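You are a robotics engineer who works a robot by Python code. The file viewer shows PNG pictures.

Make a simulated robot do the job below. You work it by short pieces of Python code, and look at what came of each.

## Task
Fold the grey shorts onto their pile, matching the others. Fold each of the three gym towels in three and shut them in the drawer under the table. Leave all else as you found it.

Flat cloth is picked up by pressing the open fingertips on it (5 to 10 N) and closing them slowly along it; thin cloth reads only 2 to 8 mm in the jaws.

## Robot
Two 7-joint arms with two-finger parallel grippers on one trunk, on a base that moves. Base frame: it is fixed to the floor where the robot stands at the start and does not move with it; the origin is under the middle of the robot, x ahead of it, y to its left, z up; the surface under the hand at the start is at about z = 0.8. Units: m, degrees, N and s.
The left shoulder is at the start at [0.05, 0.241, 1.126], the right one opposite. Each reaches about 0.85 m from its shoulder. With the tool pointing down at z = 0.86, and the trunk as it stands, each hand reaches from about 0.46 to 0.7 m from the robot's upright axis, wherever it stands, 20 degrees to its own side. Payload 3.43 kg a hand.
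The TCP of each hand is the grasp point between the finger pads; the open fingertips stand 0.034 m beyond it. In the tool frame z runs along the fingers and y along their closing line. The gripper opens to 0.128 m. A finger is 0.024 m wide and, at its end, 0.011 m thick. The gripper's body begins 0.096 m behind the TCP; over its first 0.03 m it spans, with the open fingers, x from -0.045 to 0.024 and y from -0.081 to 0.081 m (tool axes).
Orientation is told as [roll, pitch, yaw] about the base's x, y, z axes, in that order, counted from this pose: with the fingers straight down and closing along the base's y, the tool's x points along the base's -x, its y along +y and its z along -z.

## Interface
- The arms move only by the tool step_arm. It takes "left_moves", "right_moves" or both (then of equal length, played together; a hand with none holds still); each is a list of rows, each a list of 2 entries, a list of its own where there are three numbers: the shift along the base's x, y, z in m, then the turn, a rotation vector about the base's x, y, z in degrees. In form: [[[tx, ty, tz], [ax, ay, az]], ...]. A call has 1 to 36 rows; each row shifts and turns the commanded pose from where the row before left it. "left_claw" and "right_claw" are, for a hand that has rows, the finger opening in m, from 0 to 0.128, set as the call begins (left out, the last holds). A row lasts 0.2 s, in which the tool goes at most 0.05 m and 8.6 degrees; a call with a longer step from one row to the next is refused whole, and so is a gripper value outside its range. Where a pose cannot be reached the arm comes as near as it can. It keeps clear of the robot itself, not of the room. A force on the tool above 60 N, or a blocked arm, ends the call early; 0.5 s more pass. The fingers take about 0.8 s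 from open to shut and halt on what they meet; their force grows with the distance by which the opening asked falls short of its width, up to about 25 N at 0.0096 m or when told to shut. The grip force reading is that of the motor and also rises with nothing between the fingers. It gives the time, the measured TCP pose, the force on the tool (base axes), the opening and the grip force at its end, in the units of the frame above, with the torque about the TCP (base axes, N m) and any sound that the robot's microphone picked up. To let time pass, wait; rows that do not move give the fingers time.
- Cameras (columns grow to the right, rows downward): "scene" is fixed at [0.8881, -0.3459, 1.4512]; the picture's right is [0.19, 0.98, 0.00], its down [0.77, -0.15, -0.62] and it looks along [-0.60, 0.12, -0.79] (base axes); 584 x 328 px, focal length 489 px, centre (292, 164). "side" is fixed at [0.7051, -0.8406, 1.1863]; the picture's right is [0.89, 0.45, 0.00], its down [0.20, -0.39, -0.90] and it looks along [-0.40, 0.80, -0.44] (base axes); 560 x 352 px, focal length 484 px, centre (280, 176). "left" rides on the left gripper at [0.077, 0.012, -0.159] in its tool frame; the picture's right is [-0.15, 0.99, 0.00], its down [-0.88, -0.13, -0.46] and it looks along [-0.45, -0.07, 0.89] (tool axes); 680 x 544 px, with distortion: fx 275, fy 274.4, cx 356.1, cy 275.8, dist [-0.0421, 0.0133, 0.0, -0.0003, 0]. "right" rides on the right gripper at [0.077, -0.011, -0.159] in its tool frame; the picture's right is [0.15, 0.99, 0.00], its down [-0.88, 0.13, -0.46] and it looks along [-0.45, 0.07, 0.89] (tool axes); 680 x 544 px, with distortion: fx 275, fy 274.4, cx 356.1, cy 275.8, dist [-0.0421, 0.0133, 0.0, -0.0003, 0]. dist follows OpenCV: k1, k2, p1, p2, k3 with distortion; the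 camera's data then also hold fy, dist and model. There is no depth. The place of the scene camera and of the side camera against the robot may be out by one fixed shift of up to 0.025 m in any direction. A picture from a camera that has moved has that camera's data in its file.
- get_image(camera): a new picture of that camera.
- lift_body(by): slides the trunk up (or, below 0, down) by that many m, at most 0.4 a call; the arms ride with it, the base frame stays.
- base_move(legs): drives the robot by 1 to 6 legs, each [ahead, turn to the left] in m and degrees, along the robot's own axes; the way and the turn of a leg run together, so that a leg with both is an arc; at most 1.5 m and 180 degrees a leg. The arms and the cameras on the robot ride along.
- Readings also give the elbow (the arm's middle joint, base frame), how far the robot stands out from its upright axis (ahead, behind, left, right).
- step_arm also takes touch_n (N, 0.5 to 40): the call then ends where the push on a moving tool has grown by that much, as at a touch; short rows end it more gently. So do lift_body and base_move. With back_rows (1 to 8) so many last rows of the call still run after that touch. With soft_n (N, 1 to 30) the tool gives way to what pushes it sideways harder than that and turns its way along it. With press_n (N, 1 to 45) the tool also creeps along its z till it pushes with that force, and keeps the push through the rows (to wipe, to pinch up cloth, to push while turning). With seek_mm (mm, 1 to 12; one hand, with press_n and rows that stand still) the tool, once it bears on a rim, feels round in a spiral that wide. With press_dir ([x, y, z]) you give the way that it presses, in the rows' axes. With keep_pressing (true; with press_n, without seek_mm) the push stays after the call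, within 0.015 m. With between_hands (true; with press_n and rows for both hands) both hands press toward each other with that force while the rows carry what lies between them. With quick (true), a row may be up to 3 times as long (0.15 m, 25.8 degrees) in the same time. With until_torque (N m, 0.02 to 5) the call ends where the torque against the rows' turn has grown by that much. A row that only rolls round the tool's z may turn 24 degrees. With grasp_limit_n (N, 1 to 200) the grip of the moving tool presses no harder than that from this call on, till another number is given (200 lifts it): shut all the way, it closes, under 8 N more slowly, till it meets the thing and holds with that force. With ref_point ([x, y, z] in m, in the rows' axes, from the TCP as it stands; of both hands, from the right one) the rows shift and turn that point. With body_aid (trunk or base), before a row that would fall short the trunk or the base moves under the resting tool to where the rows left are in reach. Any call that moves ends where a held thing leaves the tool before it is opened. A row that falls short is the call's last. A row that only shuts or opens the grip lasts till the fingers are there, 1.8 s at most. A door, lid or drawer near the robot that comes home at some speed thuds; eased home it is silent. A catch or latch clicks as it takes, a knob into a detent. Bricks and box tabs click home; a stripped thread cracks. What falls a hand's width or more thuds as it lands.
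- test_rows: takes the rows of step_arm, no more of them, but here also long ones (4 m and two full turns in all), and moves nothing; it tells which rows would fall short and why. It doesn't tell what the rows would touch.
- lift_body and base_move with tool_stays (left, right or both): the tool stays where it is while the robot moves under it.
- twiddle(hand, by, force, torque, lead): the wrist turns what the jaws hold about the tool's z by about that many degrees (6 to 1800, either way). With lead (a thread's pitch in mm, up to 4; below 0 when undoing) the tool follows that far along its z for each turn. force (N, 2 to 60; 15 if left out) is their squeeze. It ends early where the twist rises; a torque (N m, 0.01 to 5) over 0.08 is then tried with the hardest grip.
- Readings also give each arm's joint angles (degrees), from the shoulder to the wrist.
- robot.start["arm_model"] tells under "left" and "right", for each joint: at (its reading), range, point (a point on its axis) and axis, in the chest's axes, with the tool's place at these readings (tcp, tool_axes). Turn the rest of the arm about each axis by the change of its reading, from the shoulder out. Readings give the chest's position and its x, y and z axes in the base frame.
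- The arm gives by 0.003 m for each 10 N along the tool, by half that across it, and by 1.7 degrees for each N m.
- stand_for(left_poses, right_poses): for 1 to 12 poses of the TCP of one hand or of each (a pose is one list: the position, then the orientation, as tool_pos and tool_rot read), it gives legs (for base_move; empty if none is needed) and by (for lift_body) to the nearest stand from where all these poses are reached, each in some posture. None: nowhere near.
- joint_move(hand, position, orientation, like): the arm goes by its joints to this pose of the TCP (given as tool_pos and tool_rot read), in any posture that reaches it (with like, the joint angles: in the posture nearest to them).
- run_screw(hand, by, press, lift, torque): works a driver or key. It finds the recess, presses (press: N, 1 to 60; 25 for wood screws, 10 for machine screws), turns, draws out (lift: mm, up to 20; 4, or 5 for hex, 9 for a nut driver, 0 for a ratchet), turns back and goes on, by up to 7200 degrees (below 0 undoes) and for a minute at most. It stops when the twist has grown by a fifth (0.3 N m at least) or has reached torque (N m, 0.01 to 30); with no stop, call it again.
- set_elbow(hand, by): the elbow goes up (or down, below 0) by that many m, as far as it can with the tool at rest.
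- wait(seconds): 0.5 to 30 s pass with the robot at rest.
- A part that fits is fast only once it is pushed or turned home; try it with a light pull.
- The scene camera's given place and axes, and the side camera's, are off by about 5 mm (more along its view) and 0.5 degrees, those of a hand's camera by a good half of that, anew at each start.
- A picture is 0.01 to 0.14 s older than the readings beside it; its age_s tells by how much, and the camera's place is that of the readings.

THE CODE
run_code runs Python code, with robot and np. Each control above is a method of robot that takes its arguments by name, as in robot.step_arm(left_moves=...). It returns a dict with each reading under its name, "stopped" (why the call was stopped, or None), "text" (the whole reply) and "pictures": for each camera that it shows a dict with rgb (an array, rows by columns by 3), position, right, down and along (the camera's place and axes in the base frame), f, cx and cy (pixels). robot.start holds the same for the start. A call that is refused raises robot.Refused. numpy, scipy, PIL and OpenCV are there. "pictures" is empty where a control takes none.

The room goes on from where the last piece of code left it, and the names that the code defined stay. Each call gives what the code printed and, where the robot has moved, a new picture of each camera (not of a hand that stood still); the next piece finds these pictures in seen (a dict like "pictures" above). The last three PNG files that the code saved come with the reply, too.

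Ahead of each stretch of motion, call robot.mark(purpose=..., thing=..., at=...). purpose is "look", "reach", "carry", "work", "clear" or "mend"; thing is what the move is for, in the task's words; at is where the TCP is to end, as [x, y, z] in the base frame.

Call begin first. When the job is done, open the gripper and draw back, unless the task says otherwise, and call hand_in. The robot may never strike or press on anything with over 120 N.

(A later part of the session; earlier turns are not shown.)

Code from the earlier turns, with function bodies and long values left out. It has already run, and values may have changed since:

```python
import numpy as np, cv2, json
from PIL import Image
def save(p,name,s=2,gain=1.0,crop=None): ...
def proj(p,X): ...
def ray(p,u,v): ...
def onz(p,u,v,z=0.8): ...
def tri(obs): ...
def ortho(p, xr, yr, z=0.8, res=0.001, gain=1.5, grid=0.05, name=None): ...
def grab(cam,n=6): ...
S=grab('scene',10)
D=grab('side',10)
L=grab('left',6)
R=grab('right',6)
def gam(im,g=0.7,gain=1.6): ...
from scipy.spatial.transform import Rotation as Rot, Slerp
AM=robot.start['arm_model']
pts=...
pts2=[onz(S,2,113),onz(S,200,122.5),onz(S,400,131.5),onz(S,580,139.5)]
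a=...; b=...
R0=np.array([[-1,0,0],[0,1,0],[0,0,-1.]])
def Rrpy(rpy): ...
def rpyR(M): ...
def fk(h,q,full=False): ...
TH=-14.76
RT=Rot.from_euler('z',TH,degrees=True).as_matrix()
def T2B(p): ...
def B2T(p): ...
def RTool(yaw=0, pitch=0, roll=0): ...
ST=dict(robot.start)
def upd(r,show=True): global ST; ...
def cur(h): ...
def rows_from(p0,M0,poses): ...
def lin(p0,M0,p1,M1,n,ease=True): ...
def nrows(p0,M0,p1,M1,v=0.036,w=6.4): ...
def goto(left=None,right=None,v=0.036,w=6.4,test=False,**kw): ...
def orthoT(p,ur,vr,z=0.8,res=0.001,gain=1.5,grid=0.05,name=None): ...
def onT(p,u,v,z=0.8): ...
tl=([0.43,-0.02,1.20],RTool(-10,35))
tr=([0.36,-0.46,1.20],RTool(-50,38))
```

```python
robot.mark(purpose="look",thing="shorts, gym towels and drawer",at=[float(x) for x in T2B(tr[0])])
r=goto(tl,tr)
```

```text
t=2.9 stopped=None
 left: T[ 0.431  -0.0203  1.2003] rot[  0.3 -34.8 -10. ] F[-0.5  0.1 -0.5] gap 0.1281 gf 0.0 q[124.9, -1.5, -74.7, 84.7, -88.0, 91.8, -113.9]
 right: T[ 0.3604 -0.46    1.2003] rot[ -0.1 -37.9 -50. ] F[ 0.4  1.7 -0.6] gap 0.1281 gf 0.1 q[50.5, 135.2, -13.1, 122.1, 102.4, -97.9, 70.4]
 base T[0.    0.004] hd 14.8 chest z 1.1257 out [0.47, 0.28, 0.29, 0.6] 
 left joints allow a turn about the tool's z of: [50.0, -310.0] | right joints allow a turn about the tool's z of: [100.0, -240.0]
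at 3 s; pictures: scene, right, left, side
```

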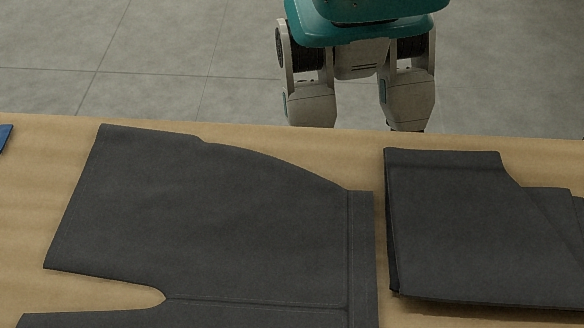

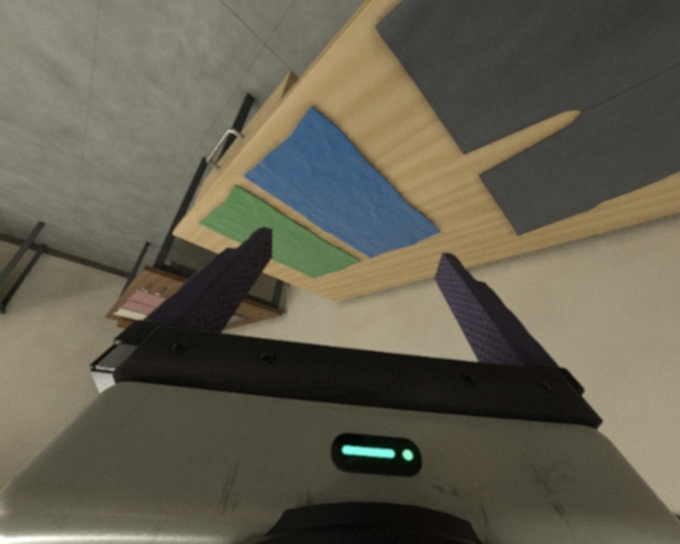

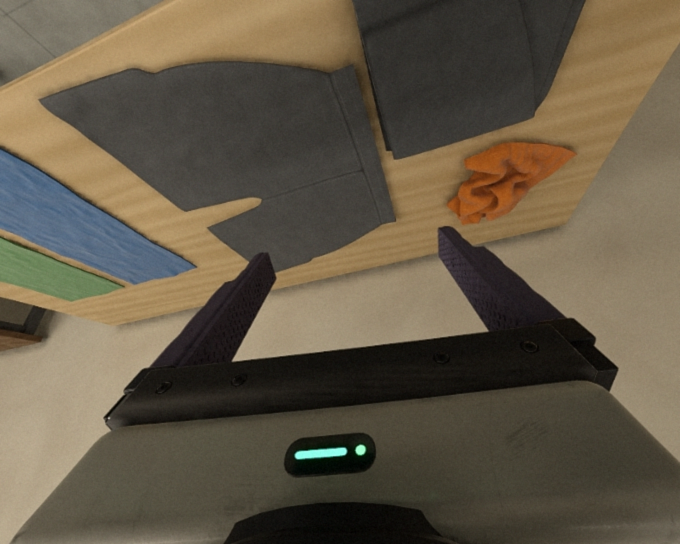

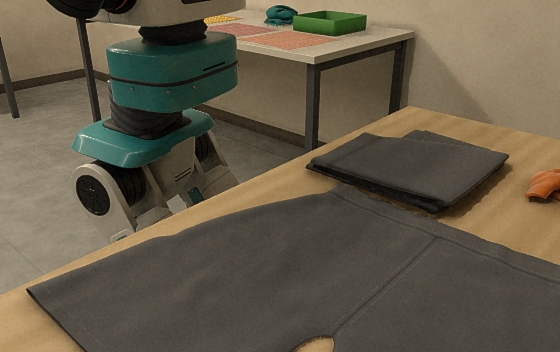

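```python
L1=grab('left',6);R1=grab('right',6)
orthoT(L1,(0.25,1.25),(-1.0,0.6),res=0.0011,name='o1.png',grid=0.1,gain=1.8)
orthoT(R1,(0.1,1.25),(-1.7,0.0),res=0.0012,name='o2.png',grid=0.1,gain=1.8)
a=np.clip(R1['rgb'][50:350,0:400]*1.7,0,255).astype(np.uint8)[::-1,::-1]
Image.fromarray(cv2.resize(a,None,fx=3.5,fy=3.5,interpolation=cv2.INTER_CUBIC)).save('c.png')
```

```text
at 3 s; pictures: o1.png, o2.png, c.png
```

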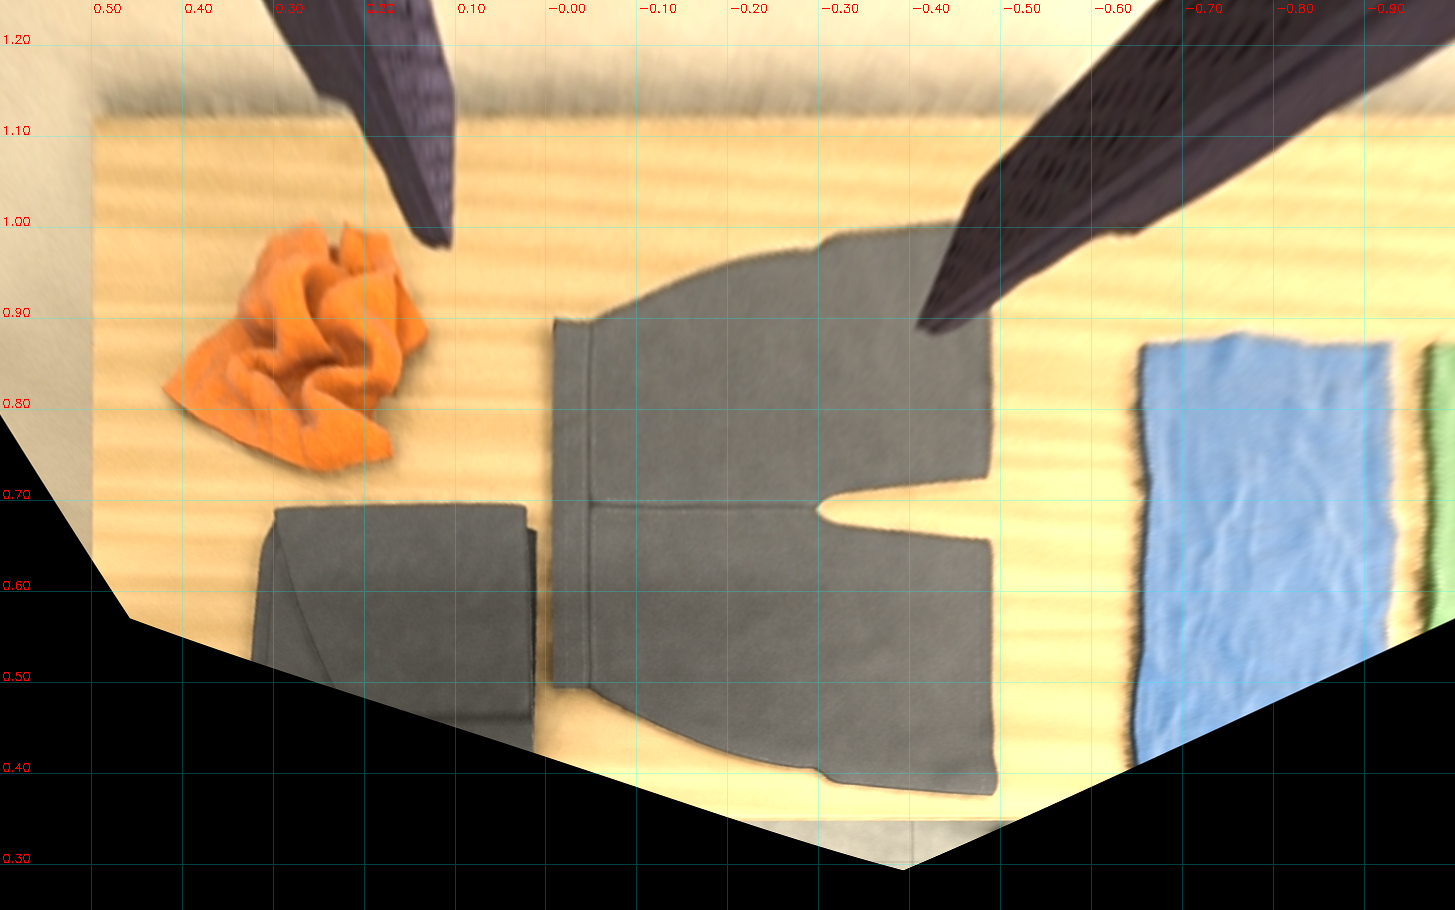

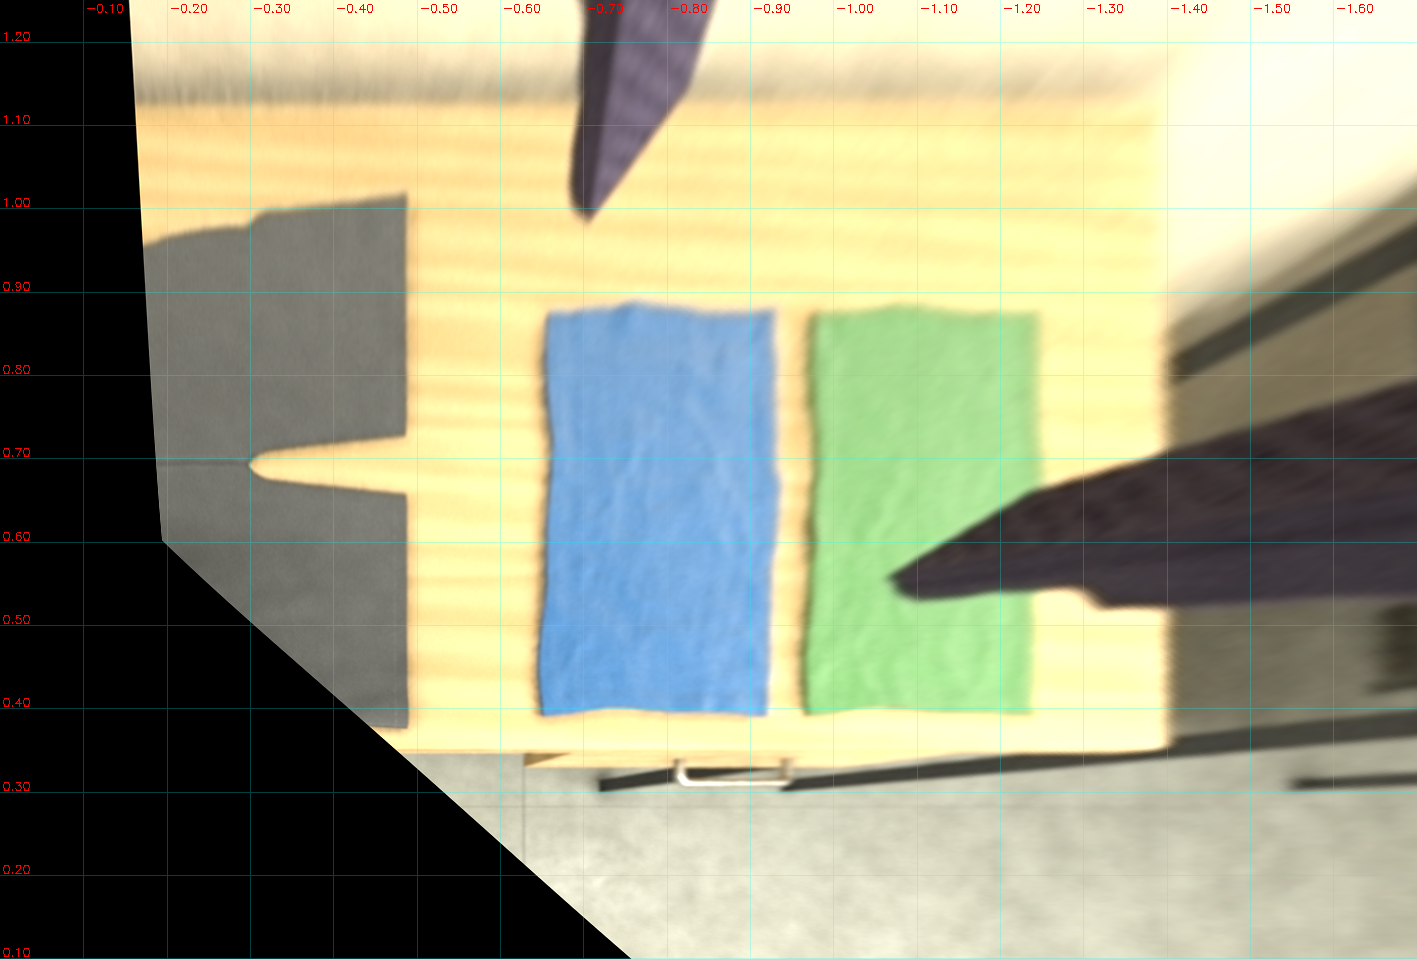

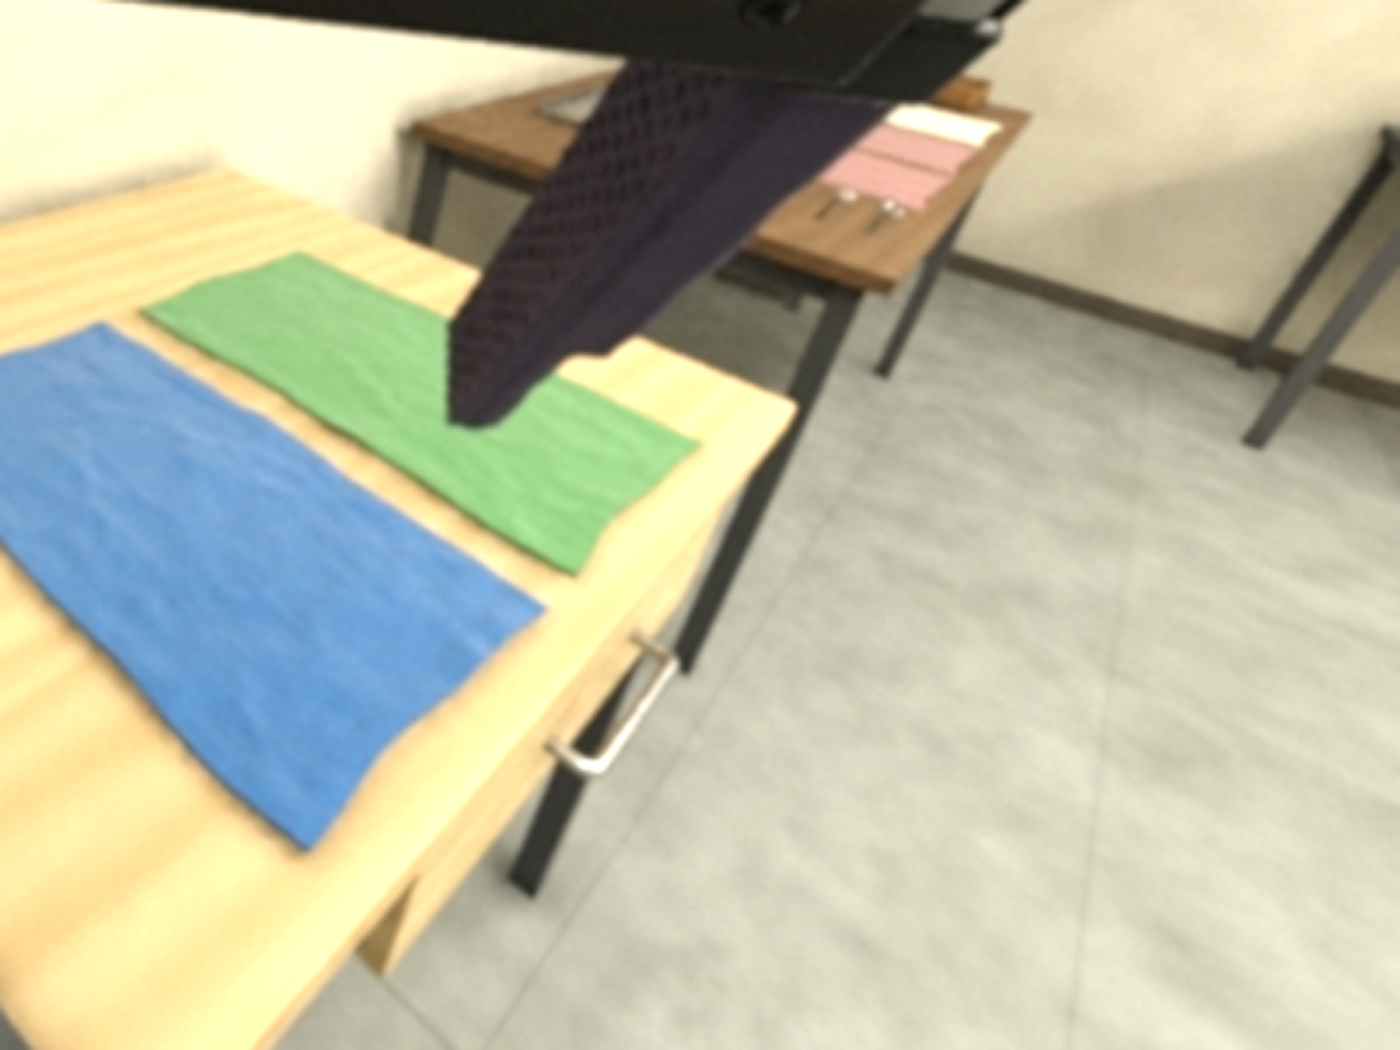

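```python
for h in AM:
    m=AM[h]; Rm=np.eye(3); print(h)
    for i in range(7):
        ax=np.array(m['axis'][i]); print('  ',np.round(Rm@ax,2),m['range'][i])
        Rm=Rm@Rot.from_rotvec(ax/np.linalg.norm(ax)*np.radians(-m['at'][i])).as_matrix()
def triT(obs):
    X,e=tri(obs); return np.round(B2T(X),4),e
print('top waist seam corner',triT([(S,385,148.5),(L,348,229),(R,569.5,303),(D,311,160)]))
print('top waist outer corner',triT([(S,499,151),(R,666,346),(D,365,132)]))
print('top fold seam corner',triT([(S,400,294),(D,448,205),(L1,395,158)]))
print('top fold outer corner',triT([(D,509,154),(L1,535,117)]))
print('top hem outer corner',triT([(S,569,188.5),(R,669,390),(D,415,130)]))
print('bottom waist corner',triT([(L,349,217),(R,569,291),(D,306,167)]))
print('bottom fold corner',triT([(S,390,289),(D,436,213),(L1,387,151)]))
print('crotch',triT([(S,166,298.5),(L1,261,201),(R1,580,112)]))
print('hem near',triT([(L1,39,99),(R1,376,27),(R,202,103)]))
print('hem inner',triT([(L1,187,211),(R1,464,154),(L,63,324)]))
S1=grab('scene',6);D1=grab('side',6)
save(S1,'a.png',6,1.8,crop=(260,0,470,140)); save(D1,'b.png',4,1.6,crop=(50,0,290,250))
```

```text
left
   [ 0. -1.  0.] [-66.0, 170.0]
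   [ 1.  0. -0.] [-23.0, 147.0]
   [0. 0. 1.] [-147.0, 147.0]
   [-0. -1.  0.] [2.0, 144.0]
   [-0.  0.  1.] [-164.0, 164.0]
   [-0. -1.  0.] [-115.0, 115.0]
   [-0.  0.  1.] [-172.0, 172.0]
right
   [ 0. -1.  0.] [-66.0, 170.0]
   [-1.  0. -0.] [-23.0, 147.0]
   [ 0.  0. -1.] [-147.0, 147.0]
   [-0. -1. -0.] [2.0, 144.0]
   [-0.  0. -1.] [-164.0, 164.0]
   [ 0. -1. -0.] [-115.0, 115.0]
   [-0.  0. -1.] [-172.0, 172.0]
top waist seam corner (array([0.4094, 0.014 , 0.8232]), [array([-0.5, -2.5]), array([-2.2, -2. ]), array([1.5, 0.2]), array([3.8, 1.8])])
top waist outer corner (array([0.4075, 0.1983, 0.8262]), [array([-2.7, -1.8]), array([ 3.1, -0.8]), array([3.3, 1.1])])
top fold seam corner (array([0.667 , 0.0216, 0.8245]), [array([ 0.7, -2.7]), array([4. , 0.5]), array([-1.8, -1.1])])
top fold outer corner (array([0.6659, 0.2839, 0.8268]), [array([ 1.4, -1. ]), array([-0.9, -1.3])])
top hem outer corner (array([0.4733, 0.2955, 0.8206]), [array([-3.4, -2.1]), array([ 2.7, -0.9]), array([3.9, 0.7])])
bottom waist corner (array([0.3965, 0.0133, 0.8094]), [array([-2.6, -1.8]), array([ 1.3, -0.9]), array([ 2.8, -0.1])])
bottom fold corner (array([0.6552, 0.0099, 0.8115]), [array([-0. , -2.4]), array([4.1, 0.2]), array([-1.5, -1.3])])
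crotch (array([ 0.6898, -0.2982,  0.8059]), [array([-0.1,  0.4]), array([-0.6, -0.4]), array([0.8, 0.2])])
hem near (array([ 0.3754, -0.4832,  0.8047]), [array([1. , 0.2]), array([ 0.8, -2.9]), array([-4.1, -0.8])])
hem inner (array([ 0.6586, -0.4872,  0.7967]), [array([-1. , -0.3]), array([-0.3, -0.7]), array([0.8, 1.6])])
at 3 s; pictures: a.png, b.png
```

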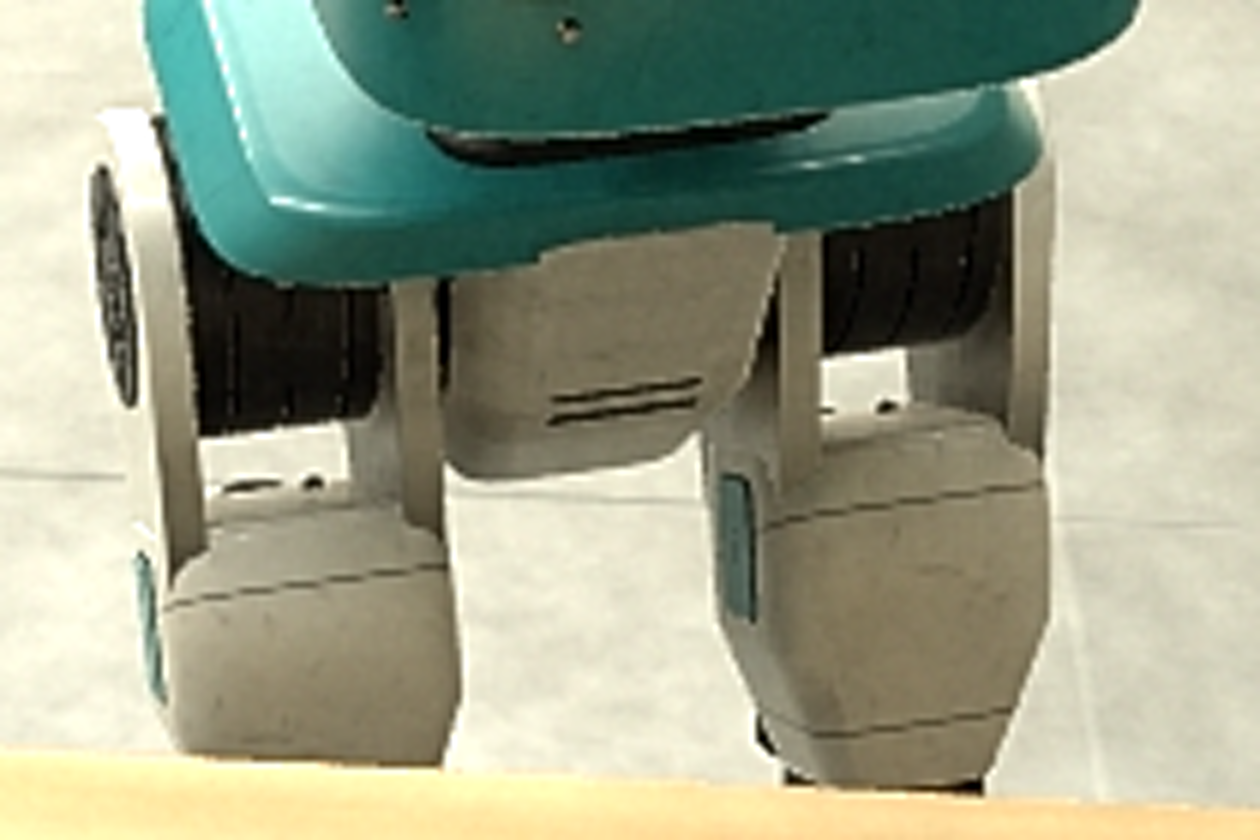

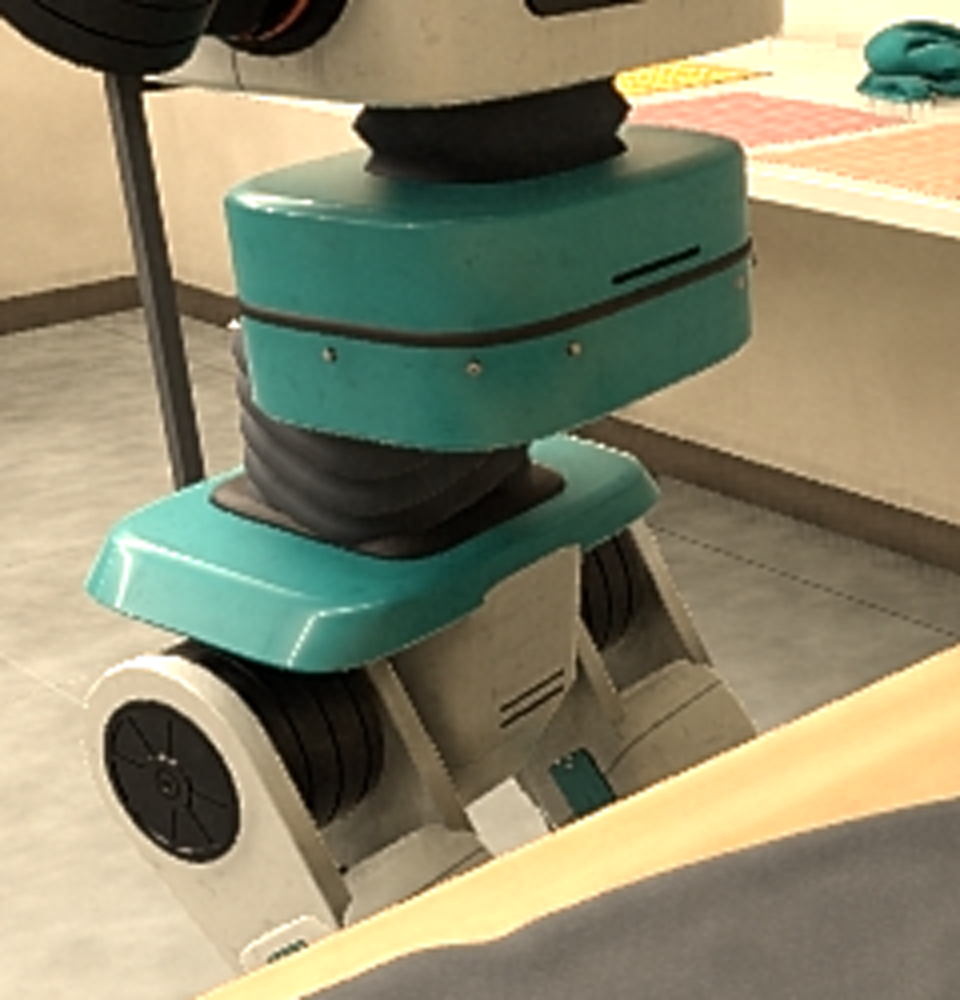

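```python
print('screw front',tri([(S1,354.7,5.2),(D1,193.5,87.5)]))
print('screw side',tri([(S1,326,1.5),(D1,168.5,92)]))
print('hip corner',tri([(S1,305,33.5),(D1,130,154)]))
print('vent',tri([(S1,352,67),(D1,175,178)]))
print('knee line',tri([(S1,434,81),(D1,231,171)]))
# fast FK + numerical IK for planning
def rodr(ax,a):
    K=np.array([[0,-ax[2],ax[1]],[ax[2],0,-ax[0]],[-ax[1],ax[0],0]]); return np.eye(3)+np.sin(a)*K+(1-np.cos(a))*K@K
AX={h:[np.array(a)/np.linalg.norm(a) for a in AM[h]['axis']] for h in AM}
PT={h:[np.array(a) for a in AM[h]['point']] for h in AM}
def fkj(h,q):
    m=AM[h]; Rm=np.eye(3); t=np.zeros(3); ps=[];axs=[]
    for i in range(7):
        pt=PT[h][i]; ps.append(Rm@pt+t); axs.append(Rm@AX[h][i])
        r=rodr(AX[h][i],np.radians(q[i]-m['at'][i])); t=Rm@(pt-r@pt)+t; Rm=Rm@r
    p=Rm@np.array(m['tcp'])+t; M=Rm@np.array(m['tool_axes']).T
    J=np.array([np.r_[np.cross(a,p-c),a] for a,c in zip(axs,ps)]).T
    return p,M,J,ps
def ik(h,q0,p,M,it=60):
    rg=np.array(AM[h]['range']); q=np.array(q0,float)
    for k in range(it):
        pp,MM,J,ps=fkj(h,q); e=np.r_[p-pp,0.3*Rot.from_matrix(M@MM.T).as_rotvec()]
        J=J.copy();J[3:]*=0.3
        mid=rg.mean(1);half=(rg[:,1]-rg[:,0])/2; x=(q-mid)/half
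        g=-np.sign(x)*np.clip(np.abs(x)-0.8,0,1)*0.3
        Ji=J.T@np.linalg.inv(J@J.T+1e-4*np.eye(6))
        dq=Ji@e+(np.eye(7)-Ji@J)@g
        dq*=min(1,0.15/max(1e-9,np.abs(dq).max()))
        q=np.clip(q+np.degrees(dq),rg[:,0],rg[:,1])
        if np.linalg.norm(e)<2e-4 and k>5: break
    return q,np.linalg.norm(e),ps
def chest(stand):  # stand: u,v,heading(table frame),chest z
    return T2B([stand[0],stand[1],stand[3]]), RT@Rot.from_euler('z',stand[2],degrees=True).as_matrix()
def sim(h,q,seq,n=8,quiet=False):
    # seq: list of (label,stand,posT,M)
    q=np.array(q,float)
    for lab,st,pT,M in seq:
        c,C=chest(st); p1=C.T@(T2B(pT)-c); M1=C.T@M
        p0,M0,_,_=fkj(h,q); worst=0
        for p,MM in lin(p0,M0,p1,M1,n,False):
            q,e,ps=ik(h,q,p,MM,25); worst=max(worst,e)
        if not quiet: print(f'{h} {lab:10s} err {e:.4f} worst {worst:.4f} q',np.round(q).astype(int),'elbowT',np.round(B2T(c+C@ps[3]),2))
    return q
Z=1.126
for yl in (90,):
  sim('left',ST['left_joint angles'],[('pre',(0,-.22,0,Z),[.51,-.03,.95],RTool(20)),('pinch',(0,-.22,0,Z),[.51,-.03,.835],RTool(yl)),('drag',(-.13,-.22,0,Z),[.24,-.03,.86],RTool(yl)),('end',(.15,-.22,0,Z),[.58,-.03,.85],RTool(yl)),('g2',(.15,-.22,0,Z),[.67,-.27,.835],RTool(0)),('lift',(.15,-.22,0,Z),[.6,-.2,1.15],RTool(45)),('hang',(.15,.15,0,Z),[.42,.27,1.15],RTool(90)),('lay',(.15,.15,0,Z),[.66,.27,.87],RTool(90))])
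for yr in (90,-90):
  sim('right',ST['right_joint angles'],[('pre',(0,-.22,0,Z),[.42,-.46,.95],RTool(yr/4)),('pinch',(0,-.22,0,Z),[.395,-.465,.835],RTool(yr)),('drag',(-.13,-.22,0,Z),[.13,-.465,.86],RTool(yr)),('end',(.15,-.22,0,Z),[.70,-.465,.85],RTool(yr)),('g2',(.15,-.22,0,Z),[.43,-.27,.835],RTool(0)),('lift',(.15,-.22,0,Z),[.45,-.37,1.15],RTool(45)),('hang',(.15,.15,0,Z),[.42,.04,1.15],RTool(90)),('lay',(.15,.15,0,Z),[.66,.04,.87],RTool(90))])
```

```text
screw front (array([ 0.13431421, -0.07959856,  0.92254024]), [array([-0.7, -2.4]), array([1.6, 1.8])])
screw side (array([ 0.11215632, -0.12901924,  0.9228343 ]), [array([-0.8, -2.7]), array([1.8, 2.1])])
hip corner (array([ 0.00642658, -0.14390282,  0.77726866]), [array([-1. , -3.3]), array([2.5, 2.6])])
vent (array([ 0.02330185, -0.02965134,  0.67509923]), [array([-0.7, -2.8]), array([2.1, 2.1])])
knee line (array([0.03930277, 0.18906318, 0.60506909]), [array([-0.5, -2.4]), array([1.6, 1.6])])
left pre        err 0.0000 worst 0.0000 q [ 100   37  -94   88  -82   93 -109] elbowT [0.31 0.19 1.17]
left pinch      err 0.0000 worst 0.0000 q [  90   36 -100   88  -89   80  -38] elbowT [0.31 0.19 1.12]
left drag       err 0.0000 worst 0.0000 q [  94   50 -101  123  -92   82  -17] elbowT [0.13 0.25 1.14]
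left end        err 0.0000 worst 0.0000 q [  93   45 -101  109  -91   81  -26] elbowT [0.43 0.23 1.13]
left g2         err 0.0000 worst 0.0000 q [  88   -4  -98   57  -88   82 -119] elbowT [ 0.51 -0.02  1.11]
left lift       err 0.0000 worst 0.0000 q [125   9 -93  69 -58 104 -72] elbowT [0.46 0.05 1.3 ]
left hang       err 0.0000 worst 0.0000 q [ 150   36 -101  115  -36   94  -14] elbowT [0.34 0.56 1.35]
left lay        err 0.0000 worst 0.0000 q [ 108   22 -120   85  -70   69  -35] elbowT [0.48 0.49 1.21]
right pre        err 0.0000 worst 0.0000 q [-42 138  39 112 119 -67  26] elbowT [ 0.22 -0.66  1.3 ]
right pinch      err 0.0000 worst 0.0000 q [-56 137  36 118 101 -54 -31] elbowT [ 0.25 -0.67  1.24]
right drag       err 0.0273 worst 0.0273 q [-39 127  25 144  90 -56 -13] elbowT [ 0.06 -0.7   1.27]
right end        err 0.0404 worst 0.0404 q [-66 147  45  78 119 -63 -56] elbowT [ 0.45 -0.62  1.22]
right g2         err 0.1216 worst 0.1216 q [-66 147  62 130  90 -61 108] elbowT [ 0.45 -0.62  1.23]
right lift       err 0.0000 worst 0.0000 q [ -39  139   85  113  136 -101   29] elbowT [ 0.36 -0.65  1.32]
right hang       err 0.0000 worst 0.0000 q [-41 145  91 114 139 -98  -6] elbowT [ 0.37 -0.25  1.33]
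right lay        err 0.1124 worst 0.1124 q [-66 147  58  87 111 -67 -34] elbowT [ 0.45 -0.25  1.23]
right pre        err 0.0000 worst 0.0000 q [-41 139  38 112 120 -66  70] elbowT [ 0.22 -0.65  1.3 ]
right pinch      err 0.0000 worst 0.0000 q [-54 139  32 118 103 -51 148] elbowT [ 0.25 -0.66  1.26]
right drag       err 0.0272 worst 0.0272 q [-38 129  23 144  90 -54 167] elbowT [ 0.06 -0.7   1.27]
right end        err 0.0406 worst 0.0406 q [-66 147  45  78 119 -63 124] elbowT [ 0.45 -0.62  1.22]
right g2         err 0.1216 worst 0.1216 q [-66 147  62 130  90 -61 108] elbowT [ 0.45 -0.62  1.23]
right lift       err 0.0000 worst 0.0000 q [ -39  139   85  113  136 -101   29] elbowT [ 0.36 -0.65  1.32]
right hang       err 0.0000 worst 0.0000 q [-41 145  91 114 139 -98  -6] elbowT [ 0.37 -0.25  1.33]
right lay        err 0.1124 worst 0.1124 q [-66 147  58  87 111 -67 -34] elbowT [ 0.45 -0.25  1.23]
at 3 s; pictures: none, as the robot has not moved
```

```python
def mark(purpose,thing,atT): robot.mark(purpose=purpose,thing=thing,at=[float(x) for x in T2B(atT)])
def stand():
    b=ST['robot x, y, heading']; t=B2T([b[0],b[1],0]); return (t[0],t[1],b[2]-TH,ST['chest position'][2])
mark('reach','grey shorts',[0.405,-0.465,0.90])
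upd(robot.base_move(legs=[[-0.02,-14.8]]))
pr=[0.405,-0.465,0.91]; Mr=RTool(90)
c,C=chest(stand())
q,e,ps=ik('right',[95,40,-100,100,90,-82,-60],C.T@(T2B(pr)-c),C.T@Mr,200); print(np.round(q),e,B2T(c+C@ps[3]))
sim('right',q,[('pinch',(-.02,0,0,Z),[.405,-.465,.835],RTool(90)),('drag',(-.02,0,0,Z),[.155,-.465,.85],RTool(90)),('up',(-.02,0,0,Z),[.35,-.465,1.08],RTool(90)),('end',(.16,0,0,Z),[.725,-.465,.85],RTool(90)),('g2',(.2,0,-18,Z),[.46,-.27,.835],RTool(0)),('lift',(.2,0,-18,Z),[.48,-.27,1.15],RTool(0)),('hang',(.13,0,10,Z),[.42,.04,1.15],RTool(90)),('lay',(.13,0,10,Z),[.66,.04,.87],RTool(90))])
```

```text
t=4.5 stopped=None
 left: T[ 0.3906 -0.1319  1.2   ] rot[ -0.2 -35.  -24.4] F[-0.3 -0.6 -1.4] gap 0.1281 gf 0.0 q[124.8, -1.2, -74.7, 85.3, -88.1, 91.5, -113.4]
 right: T[ 0.211  -0.5391  1.1998] rot[ -0.2 -38.1 -64.5] F[ 0.7  0.1 -0.1] gap 0.1281 gf 0.1 q[50.7, 135.3, -13.2, 122.3, 102.2, -97.8, 70.4]
 base T[-0.019 -0.006] hd -0.0 chest z 1.1257 out [0.47, 0.28, 0.29, 0.6] 
 
[ 102.   78. -100.   97.   93.  -91.  -71.] 4.345247186586297e-05 [ 0.11543079 -0.5461324   1.13965777]
right pinch      err 0.0000 worst 0.0000 q [  94   77 -105   95   90  -79  -72] elbowT [ 0.12 -0.54  1.13]
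right drag       err 0.0000 worst 0.0000 q [  94  128 -102  137   82  -86  -80] elbowT [-0.14 -0.5   1.11]
right up         err 0.0216 worst 0.0216 q [ 125   78  -95   97  101 -115  -69] elbowT [ 0.1  -0.54  1.17]
right end        err 0.0000 worst 0.0000 q [  95   49 -111   53  103  -79  -87] elbowT [ 0.43 -0.46  1.14]
right g2         err 0.0000 worst 0.0000 q [ 101   47 -114  130   85  -73   64] elbowT [ 0.32 -0.52  1.16]
right lift       err 0.0000 worst 0.0000 q [ 137   41  -97  105  130 -103   49] elbowT [ 0.28 -0.48  1.3 ]
right hang       err 0.0000 worst 0.0000 q [135  16 -88 100 135 -96   7] elbowT [ 0.44 -0.26  1.34]
right lay        err 0.0000 worst 0.0000 q [ 100   12 -111   73  106  -76  -23] elbowT [ 0.53 -0.22  1.17]
at 4 s; pictures: scene, right, left, side
```

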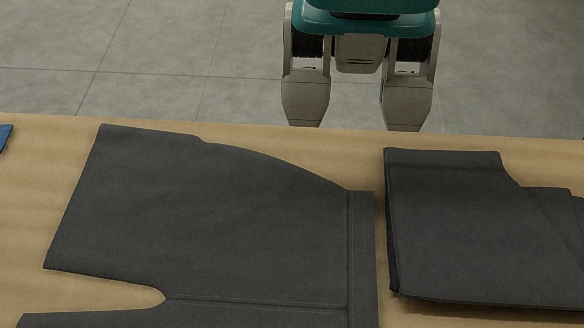

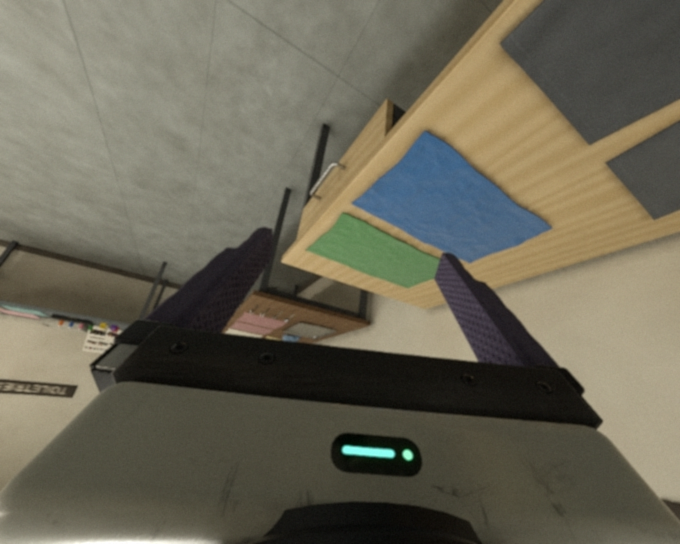

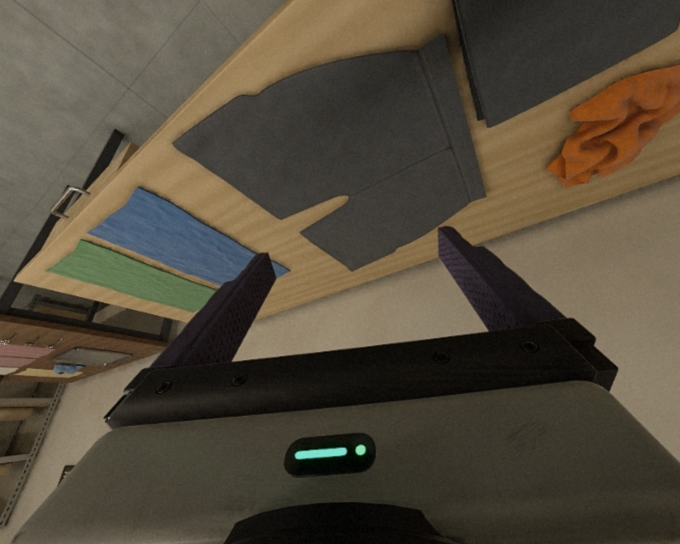

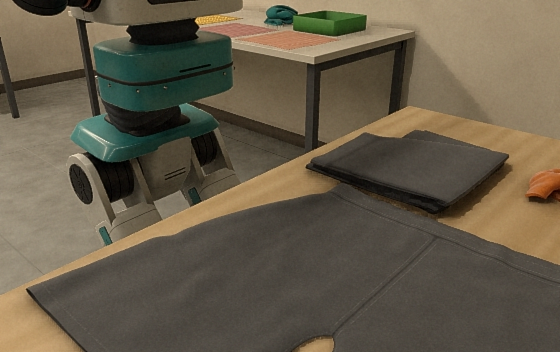

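```python
L2=grab('left',4);R2=grab('right',4)
def jm(h,pT,M,like=None):
    kw=dict(hand=h,position=[float(x) for x in T2B(pT)],orientation=[float(x) for x in rpyR(M)])
    if like is not None: kw['like']=[float(x) for x in like]
    return upd(robot.joint_move(**kw))
mark('reach','grey shorts',[0.403,-0.465,0.89])
try:
    jm('right',[0.403,-0.465,0.92],RTool(90),[115,72,-115,97,100,-85,-70])
except robot.Refused as e: print('refused',e)
```

```text
t=7.9 stopped=None
 left: T[ 0.3907 -0.1318  1.2   ] rot[ -0.2 -35.  -24.5] F[-1.1  0.1 -2. ] gap 0.1281 gf 0.1 q[125.2, -1.1, -75.1, 85.3, -87.7, 91.1, -113.4]
 right: T[ 0.4025 -0.4651  0.9202] rot[-0.1 -0.1 90.3] F[-0.7  0.6  1.4] gap 0.1281 gf 0.1 q[112.3, 77.5, -110.7, 97.0, 94.9, -90.5, -71.6]
 base T[-0.019 -0.006] hd -0.0 chest z 1.1257 out [0.5, 0.28, 0.29, 0.6]
at 8 s; pictures: scene, right, side
```

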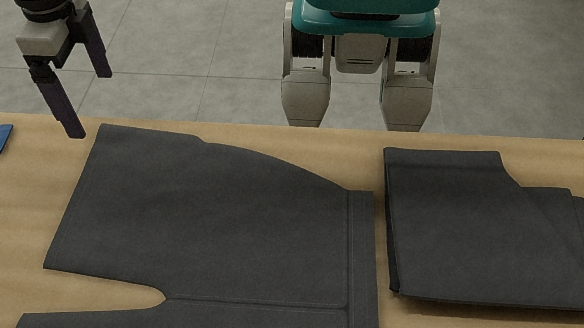

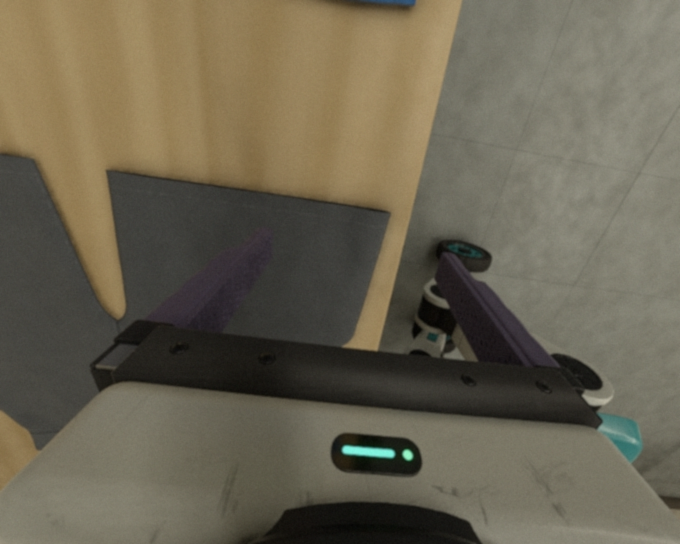

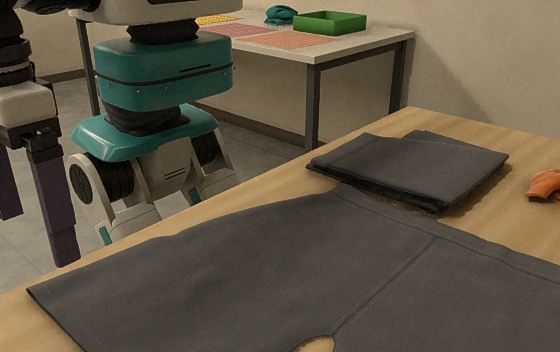

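```python
R3=grab('right',4)
print(onT(R3,390,213,0.805),onT(R3,107,170,0.805),onT(R3,354,330,0.805),'edge',onT(R3,425,160),onT(R3,385,320))
def tips(h,gap=None):
    p,M=cur(h); g=ST[h+'_finger_gap'] if gap is None else gap
    return [p+M@np.array([x,s*(g/2+t),0.034]) for s in (-1,1) for x in (-0.012,0.012) for t in (0,0.011)]
print(np.round(proj(R3,np.array(tips('right'))),1))
print(np.round(proj(L2,np.array(tips('left'))),1))
mark('reach','grey shorts',[0.52,-0.029,0.86])
tl=([0.52,-0.029,0.865],RTool(90)); tr=([0.405,-0.465,0.865],RTool(90))
goto(tl,tr,test=True)
```

```text
[ 0.3705 -0.4784  0.805 ] [ 0.6469 -0.4796  0.805 ] [ 0.3845 -0.327   0.805 ] edge [ 0.3473 -0.5321  0.8   ] [ 0.348  -0.3445  0.8   ]
[[270.8 254.1]
 [256.3 252.1]
 [271.1 223.7]
 [255.8 221.6]
 [434.2 276. ]
 [447.5 277.8]
 [442.9 248. ]
 [456.8 250. ]]
[[277.  276.3]
 [263.5 278.1]
 [268.2 248.2]
 [254.2 250.2]
 [441.1 254.5]
 [455.6 252.6]
 [440.8 224.1]
 [456.1 222. ]]
every row is in reach
at 8 s; pictures: scene, side
```

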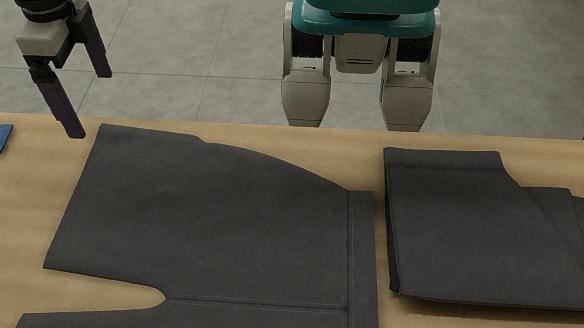

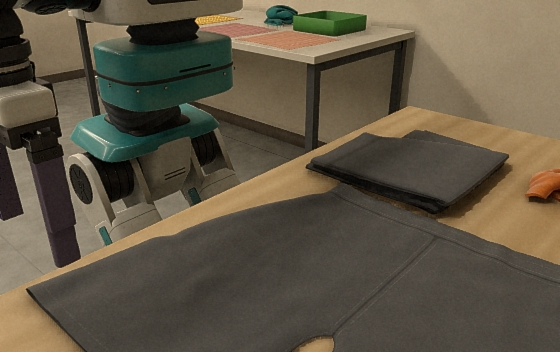

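```python
tl=([0.516,-0.029,0.865],RTool(90)); tr=([0.399,-0.461,0.865],RTool(90))
r=goto(tl,tr,left_claw=0.036,right_claw=0.036)
```

```text
t=12.0 stopped=None
 left: T[ 0.5165 -0.0286  0.8642] rot[ 0.1 -0.2 90.1] F[-2.7  0.  -1.6] gap 0.0357 gf 0.2 q[90.6, -1.2, -96.7, 56.6, -85.8, 84.9, -32.4]
 right: T[ 0.3996 -0.4614  0.8643] rot[-0.1 -0.1 89.9] F[-0.9 -0.1  0.7] gap 0.0355 gf 0.0 q[105.5, 77.8, -112.6, 98.3, 92.2, -82.0, -70.2]
 base T[-0.019 -0.006] hd -0.0 chest z 1.1257 out [0.6, 0.28, 0.29, 0.6] 
 left joints allow a turn about the tool's z of: [140.0, -200.0] | right joints allow a turn about the tool's z of: [240.0, -100.0]
at 12 s; pictures: scene, right, left, side
```

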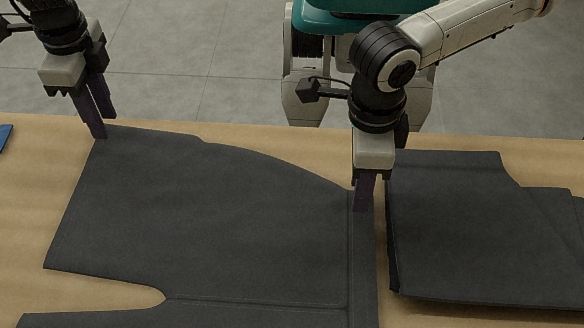

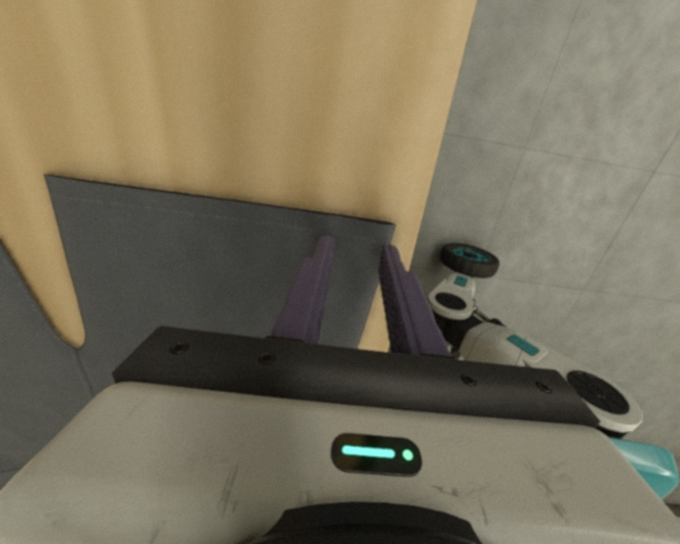

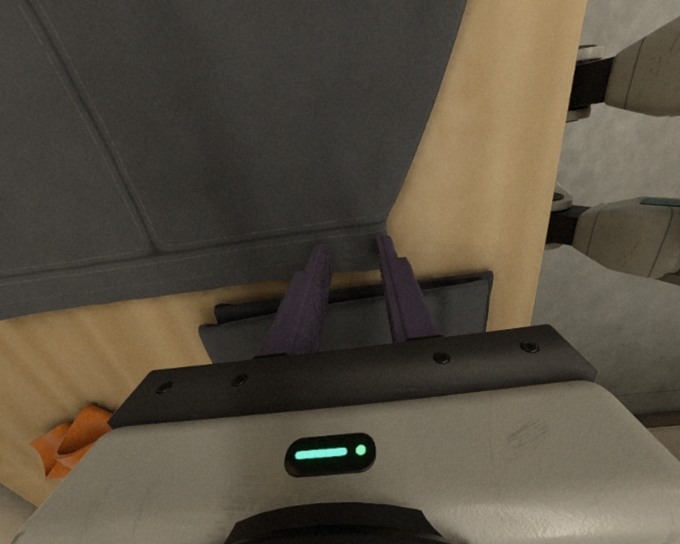

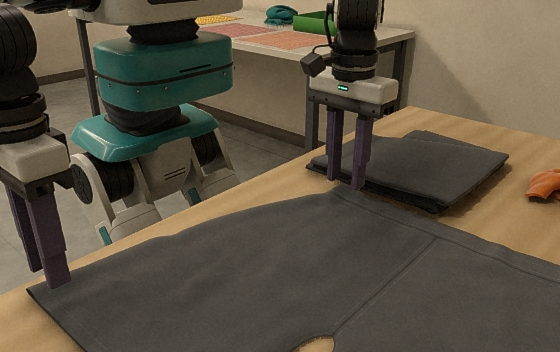

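```python
def closeup(h,name,z=0.805,half=0.09,p=None,gain=2.0):
    p=p or grab(h,4); c=B2T(cur(h)[0]); res=2*half/800
    ur=(c[0]-half,c[0]+half); vr=(c[1]-half,c[1]+half)
    im=orthoT(p,ur,vr,z=z,res=res,gain=gain,grid=0.02)
    t=np.array([B2T(x) for x in tips(h)])
    for k in (0,4):
        q=t[k:k+4][[0,1,3,2]]; pts=np.stack([(vr[1]-q[:,1])/res,(ur[1]-q[:,0])/res],1).astype(np.int32)
        cv2.polylines(im,[pts],True,(255,0,0),1)
    if name: Image.fromarray(im).save(name)
    return im
Image.fromarray(np.hstack([closeup('left',None)[:800,:800],closeup('right',None)[:800,:800]])).save('a.png')
```

```text
at 12 s; pictures: a.png
```

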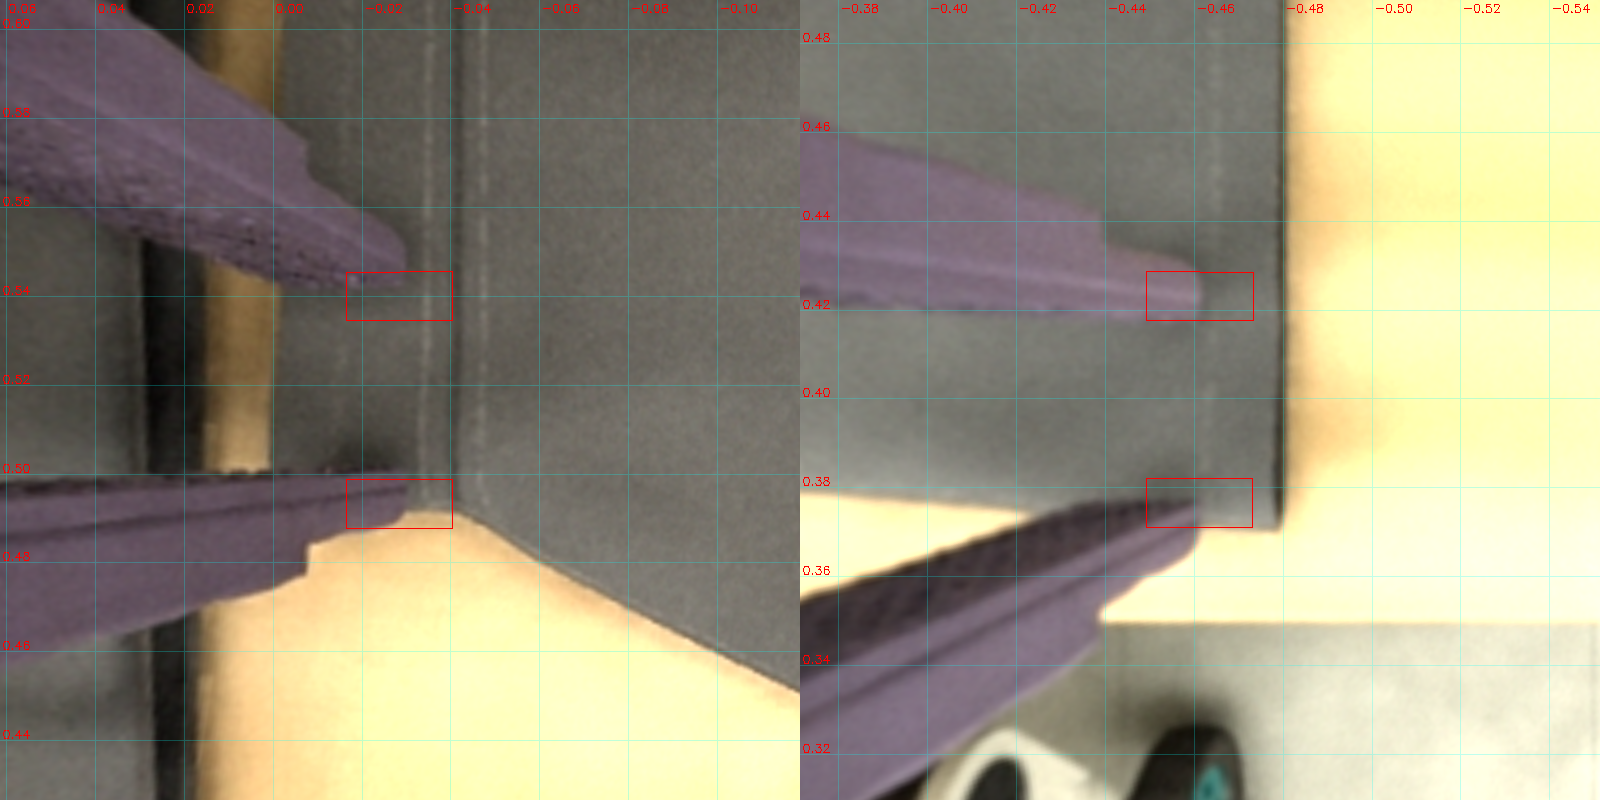

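```python
Z0=[[0,0,0],[0,0,0]]
goto(([0.516,-0.022,0.844],RTool(90)),([0.397,-0.461,0.844],RTool(90)),v=0.011)
r=upd(robot.step_arm(left_moves=[Z0]*5,right_moves=[Z0]*5,press_n=7))
```

```text
t=13.0 stopped=None
 left: T[ 0.5159 -0.0221  0.8444] rot[ 0.   0.3 90. ] F[ 0.6  0.6 -0.2] gap 0.0357 gf 0.0 q[88.8, 0.3, -97.6, 58.2, -86.9, 82.6, -32.3]
 right: T[ 0.3967 -0.4608  0.8442] rot[ 0.4 -0.1 89.9] F[1.2 0.6 0.3] gap 0.0355 gf 0.1 q[102.9, 77.5, -113.3, 98.1, 91.5, -79.4, -70.0]
 base T[-0.019 -0.006] hd -0.0 chest z 1.1257 out [0.6, 0.28, 0.29, 0.6] 
 left joints allow a turn about the tool's z of: [140.0, -200.0] | right joints allow a turn about the tool's z of: [240.0, -100.0]
t=14.2 stopped=None
 left: T[ 0.5158 -0.0222  0.8373] rot[-0.2  0.4 90. ] F[-1.7  1.   8. ] gap 0.0357 gf 0.1 q[88.0, 0.2, -97.9, 57.9, -87.4, 81.8, -32.4]
 right: T[ 0.3967 -0.4605  0.8367] rot[ 0.2  0.  89.9] F[1.  0.5 4.5] gap 0.0355 gf 0.2 q[101.8, 77.3, -113.6, 97.9, 91.0, -77.9, -69.9]
 base T[-0.019 -0.006] hd -0.0 chest z 1.1259 out [0.6, 0.28, 0.29, 0.6] 
 left joints allow a turn about the tool's z of: [140.0, -200.0] | right joints allow a turn about the tool's z of: [240.0, -100.0]
at 14 s; pictures: scene, right, left, side
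```

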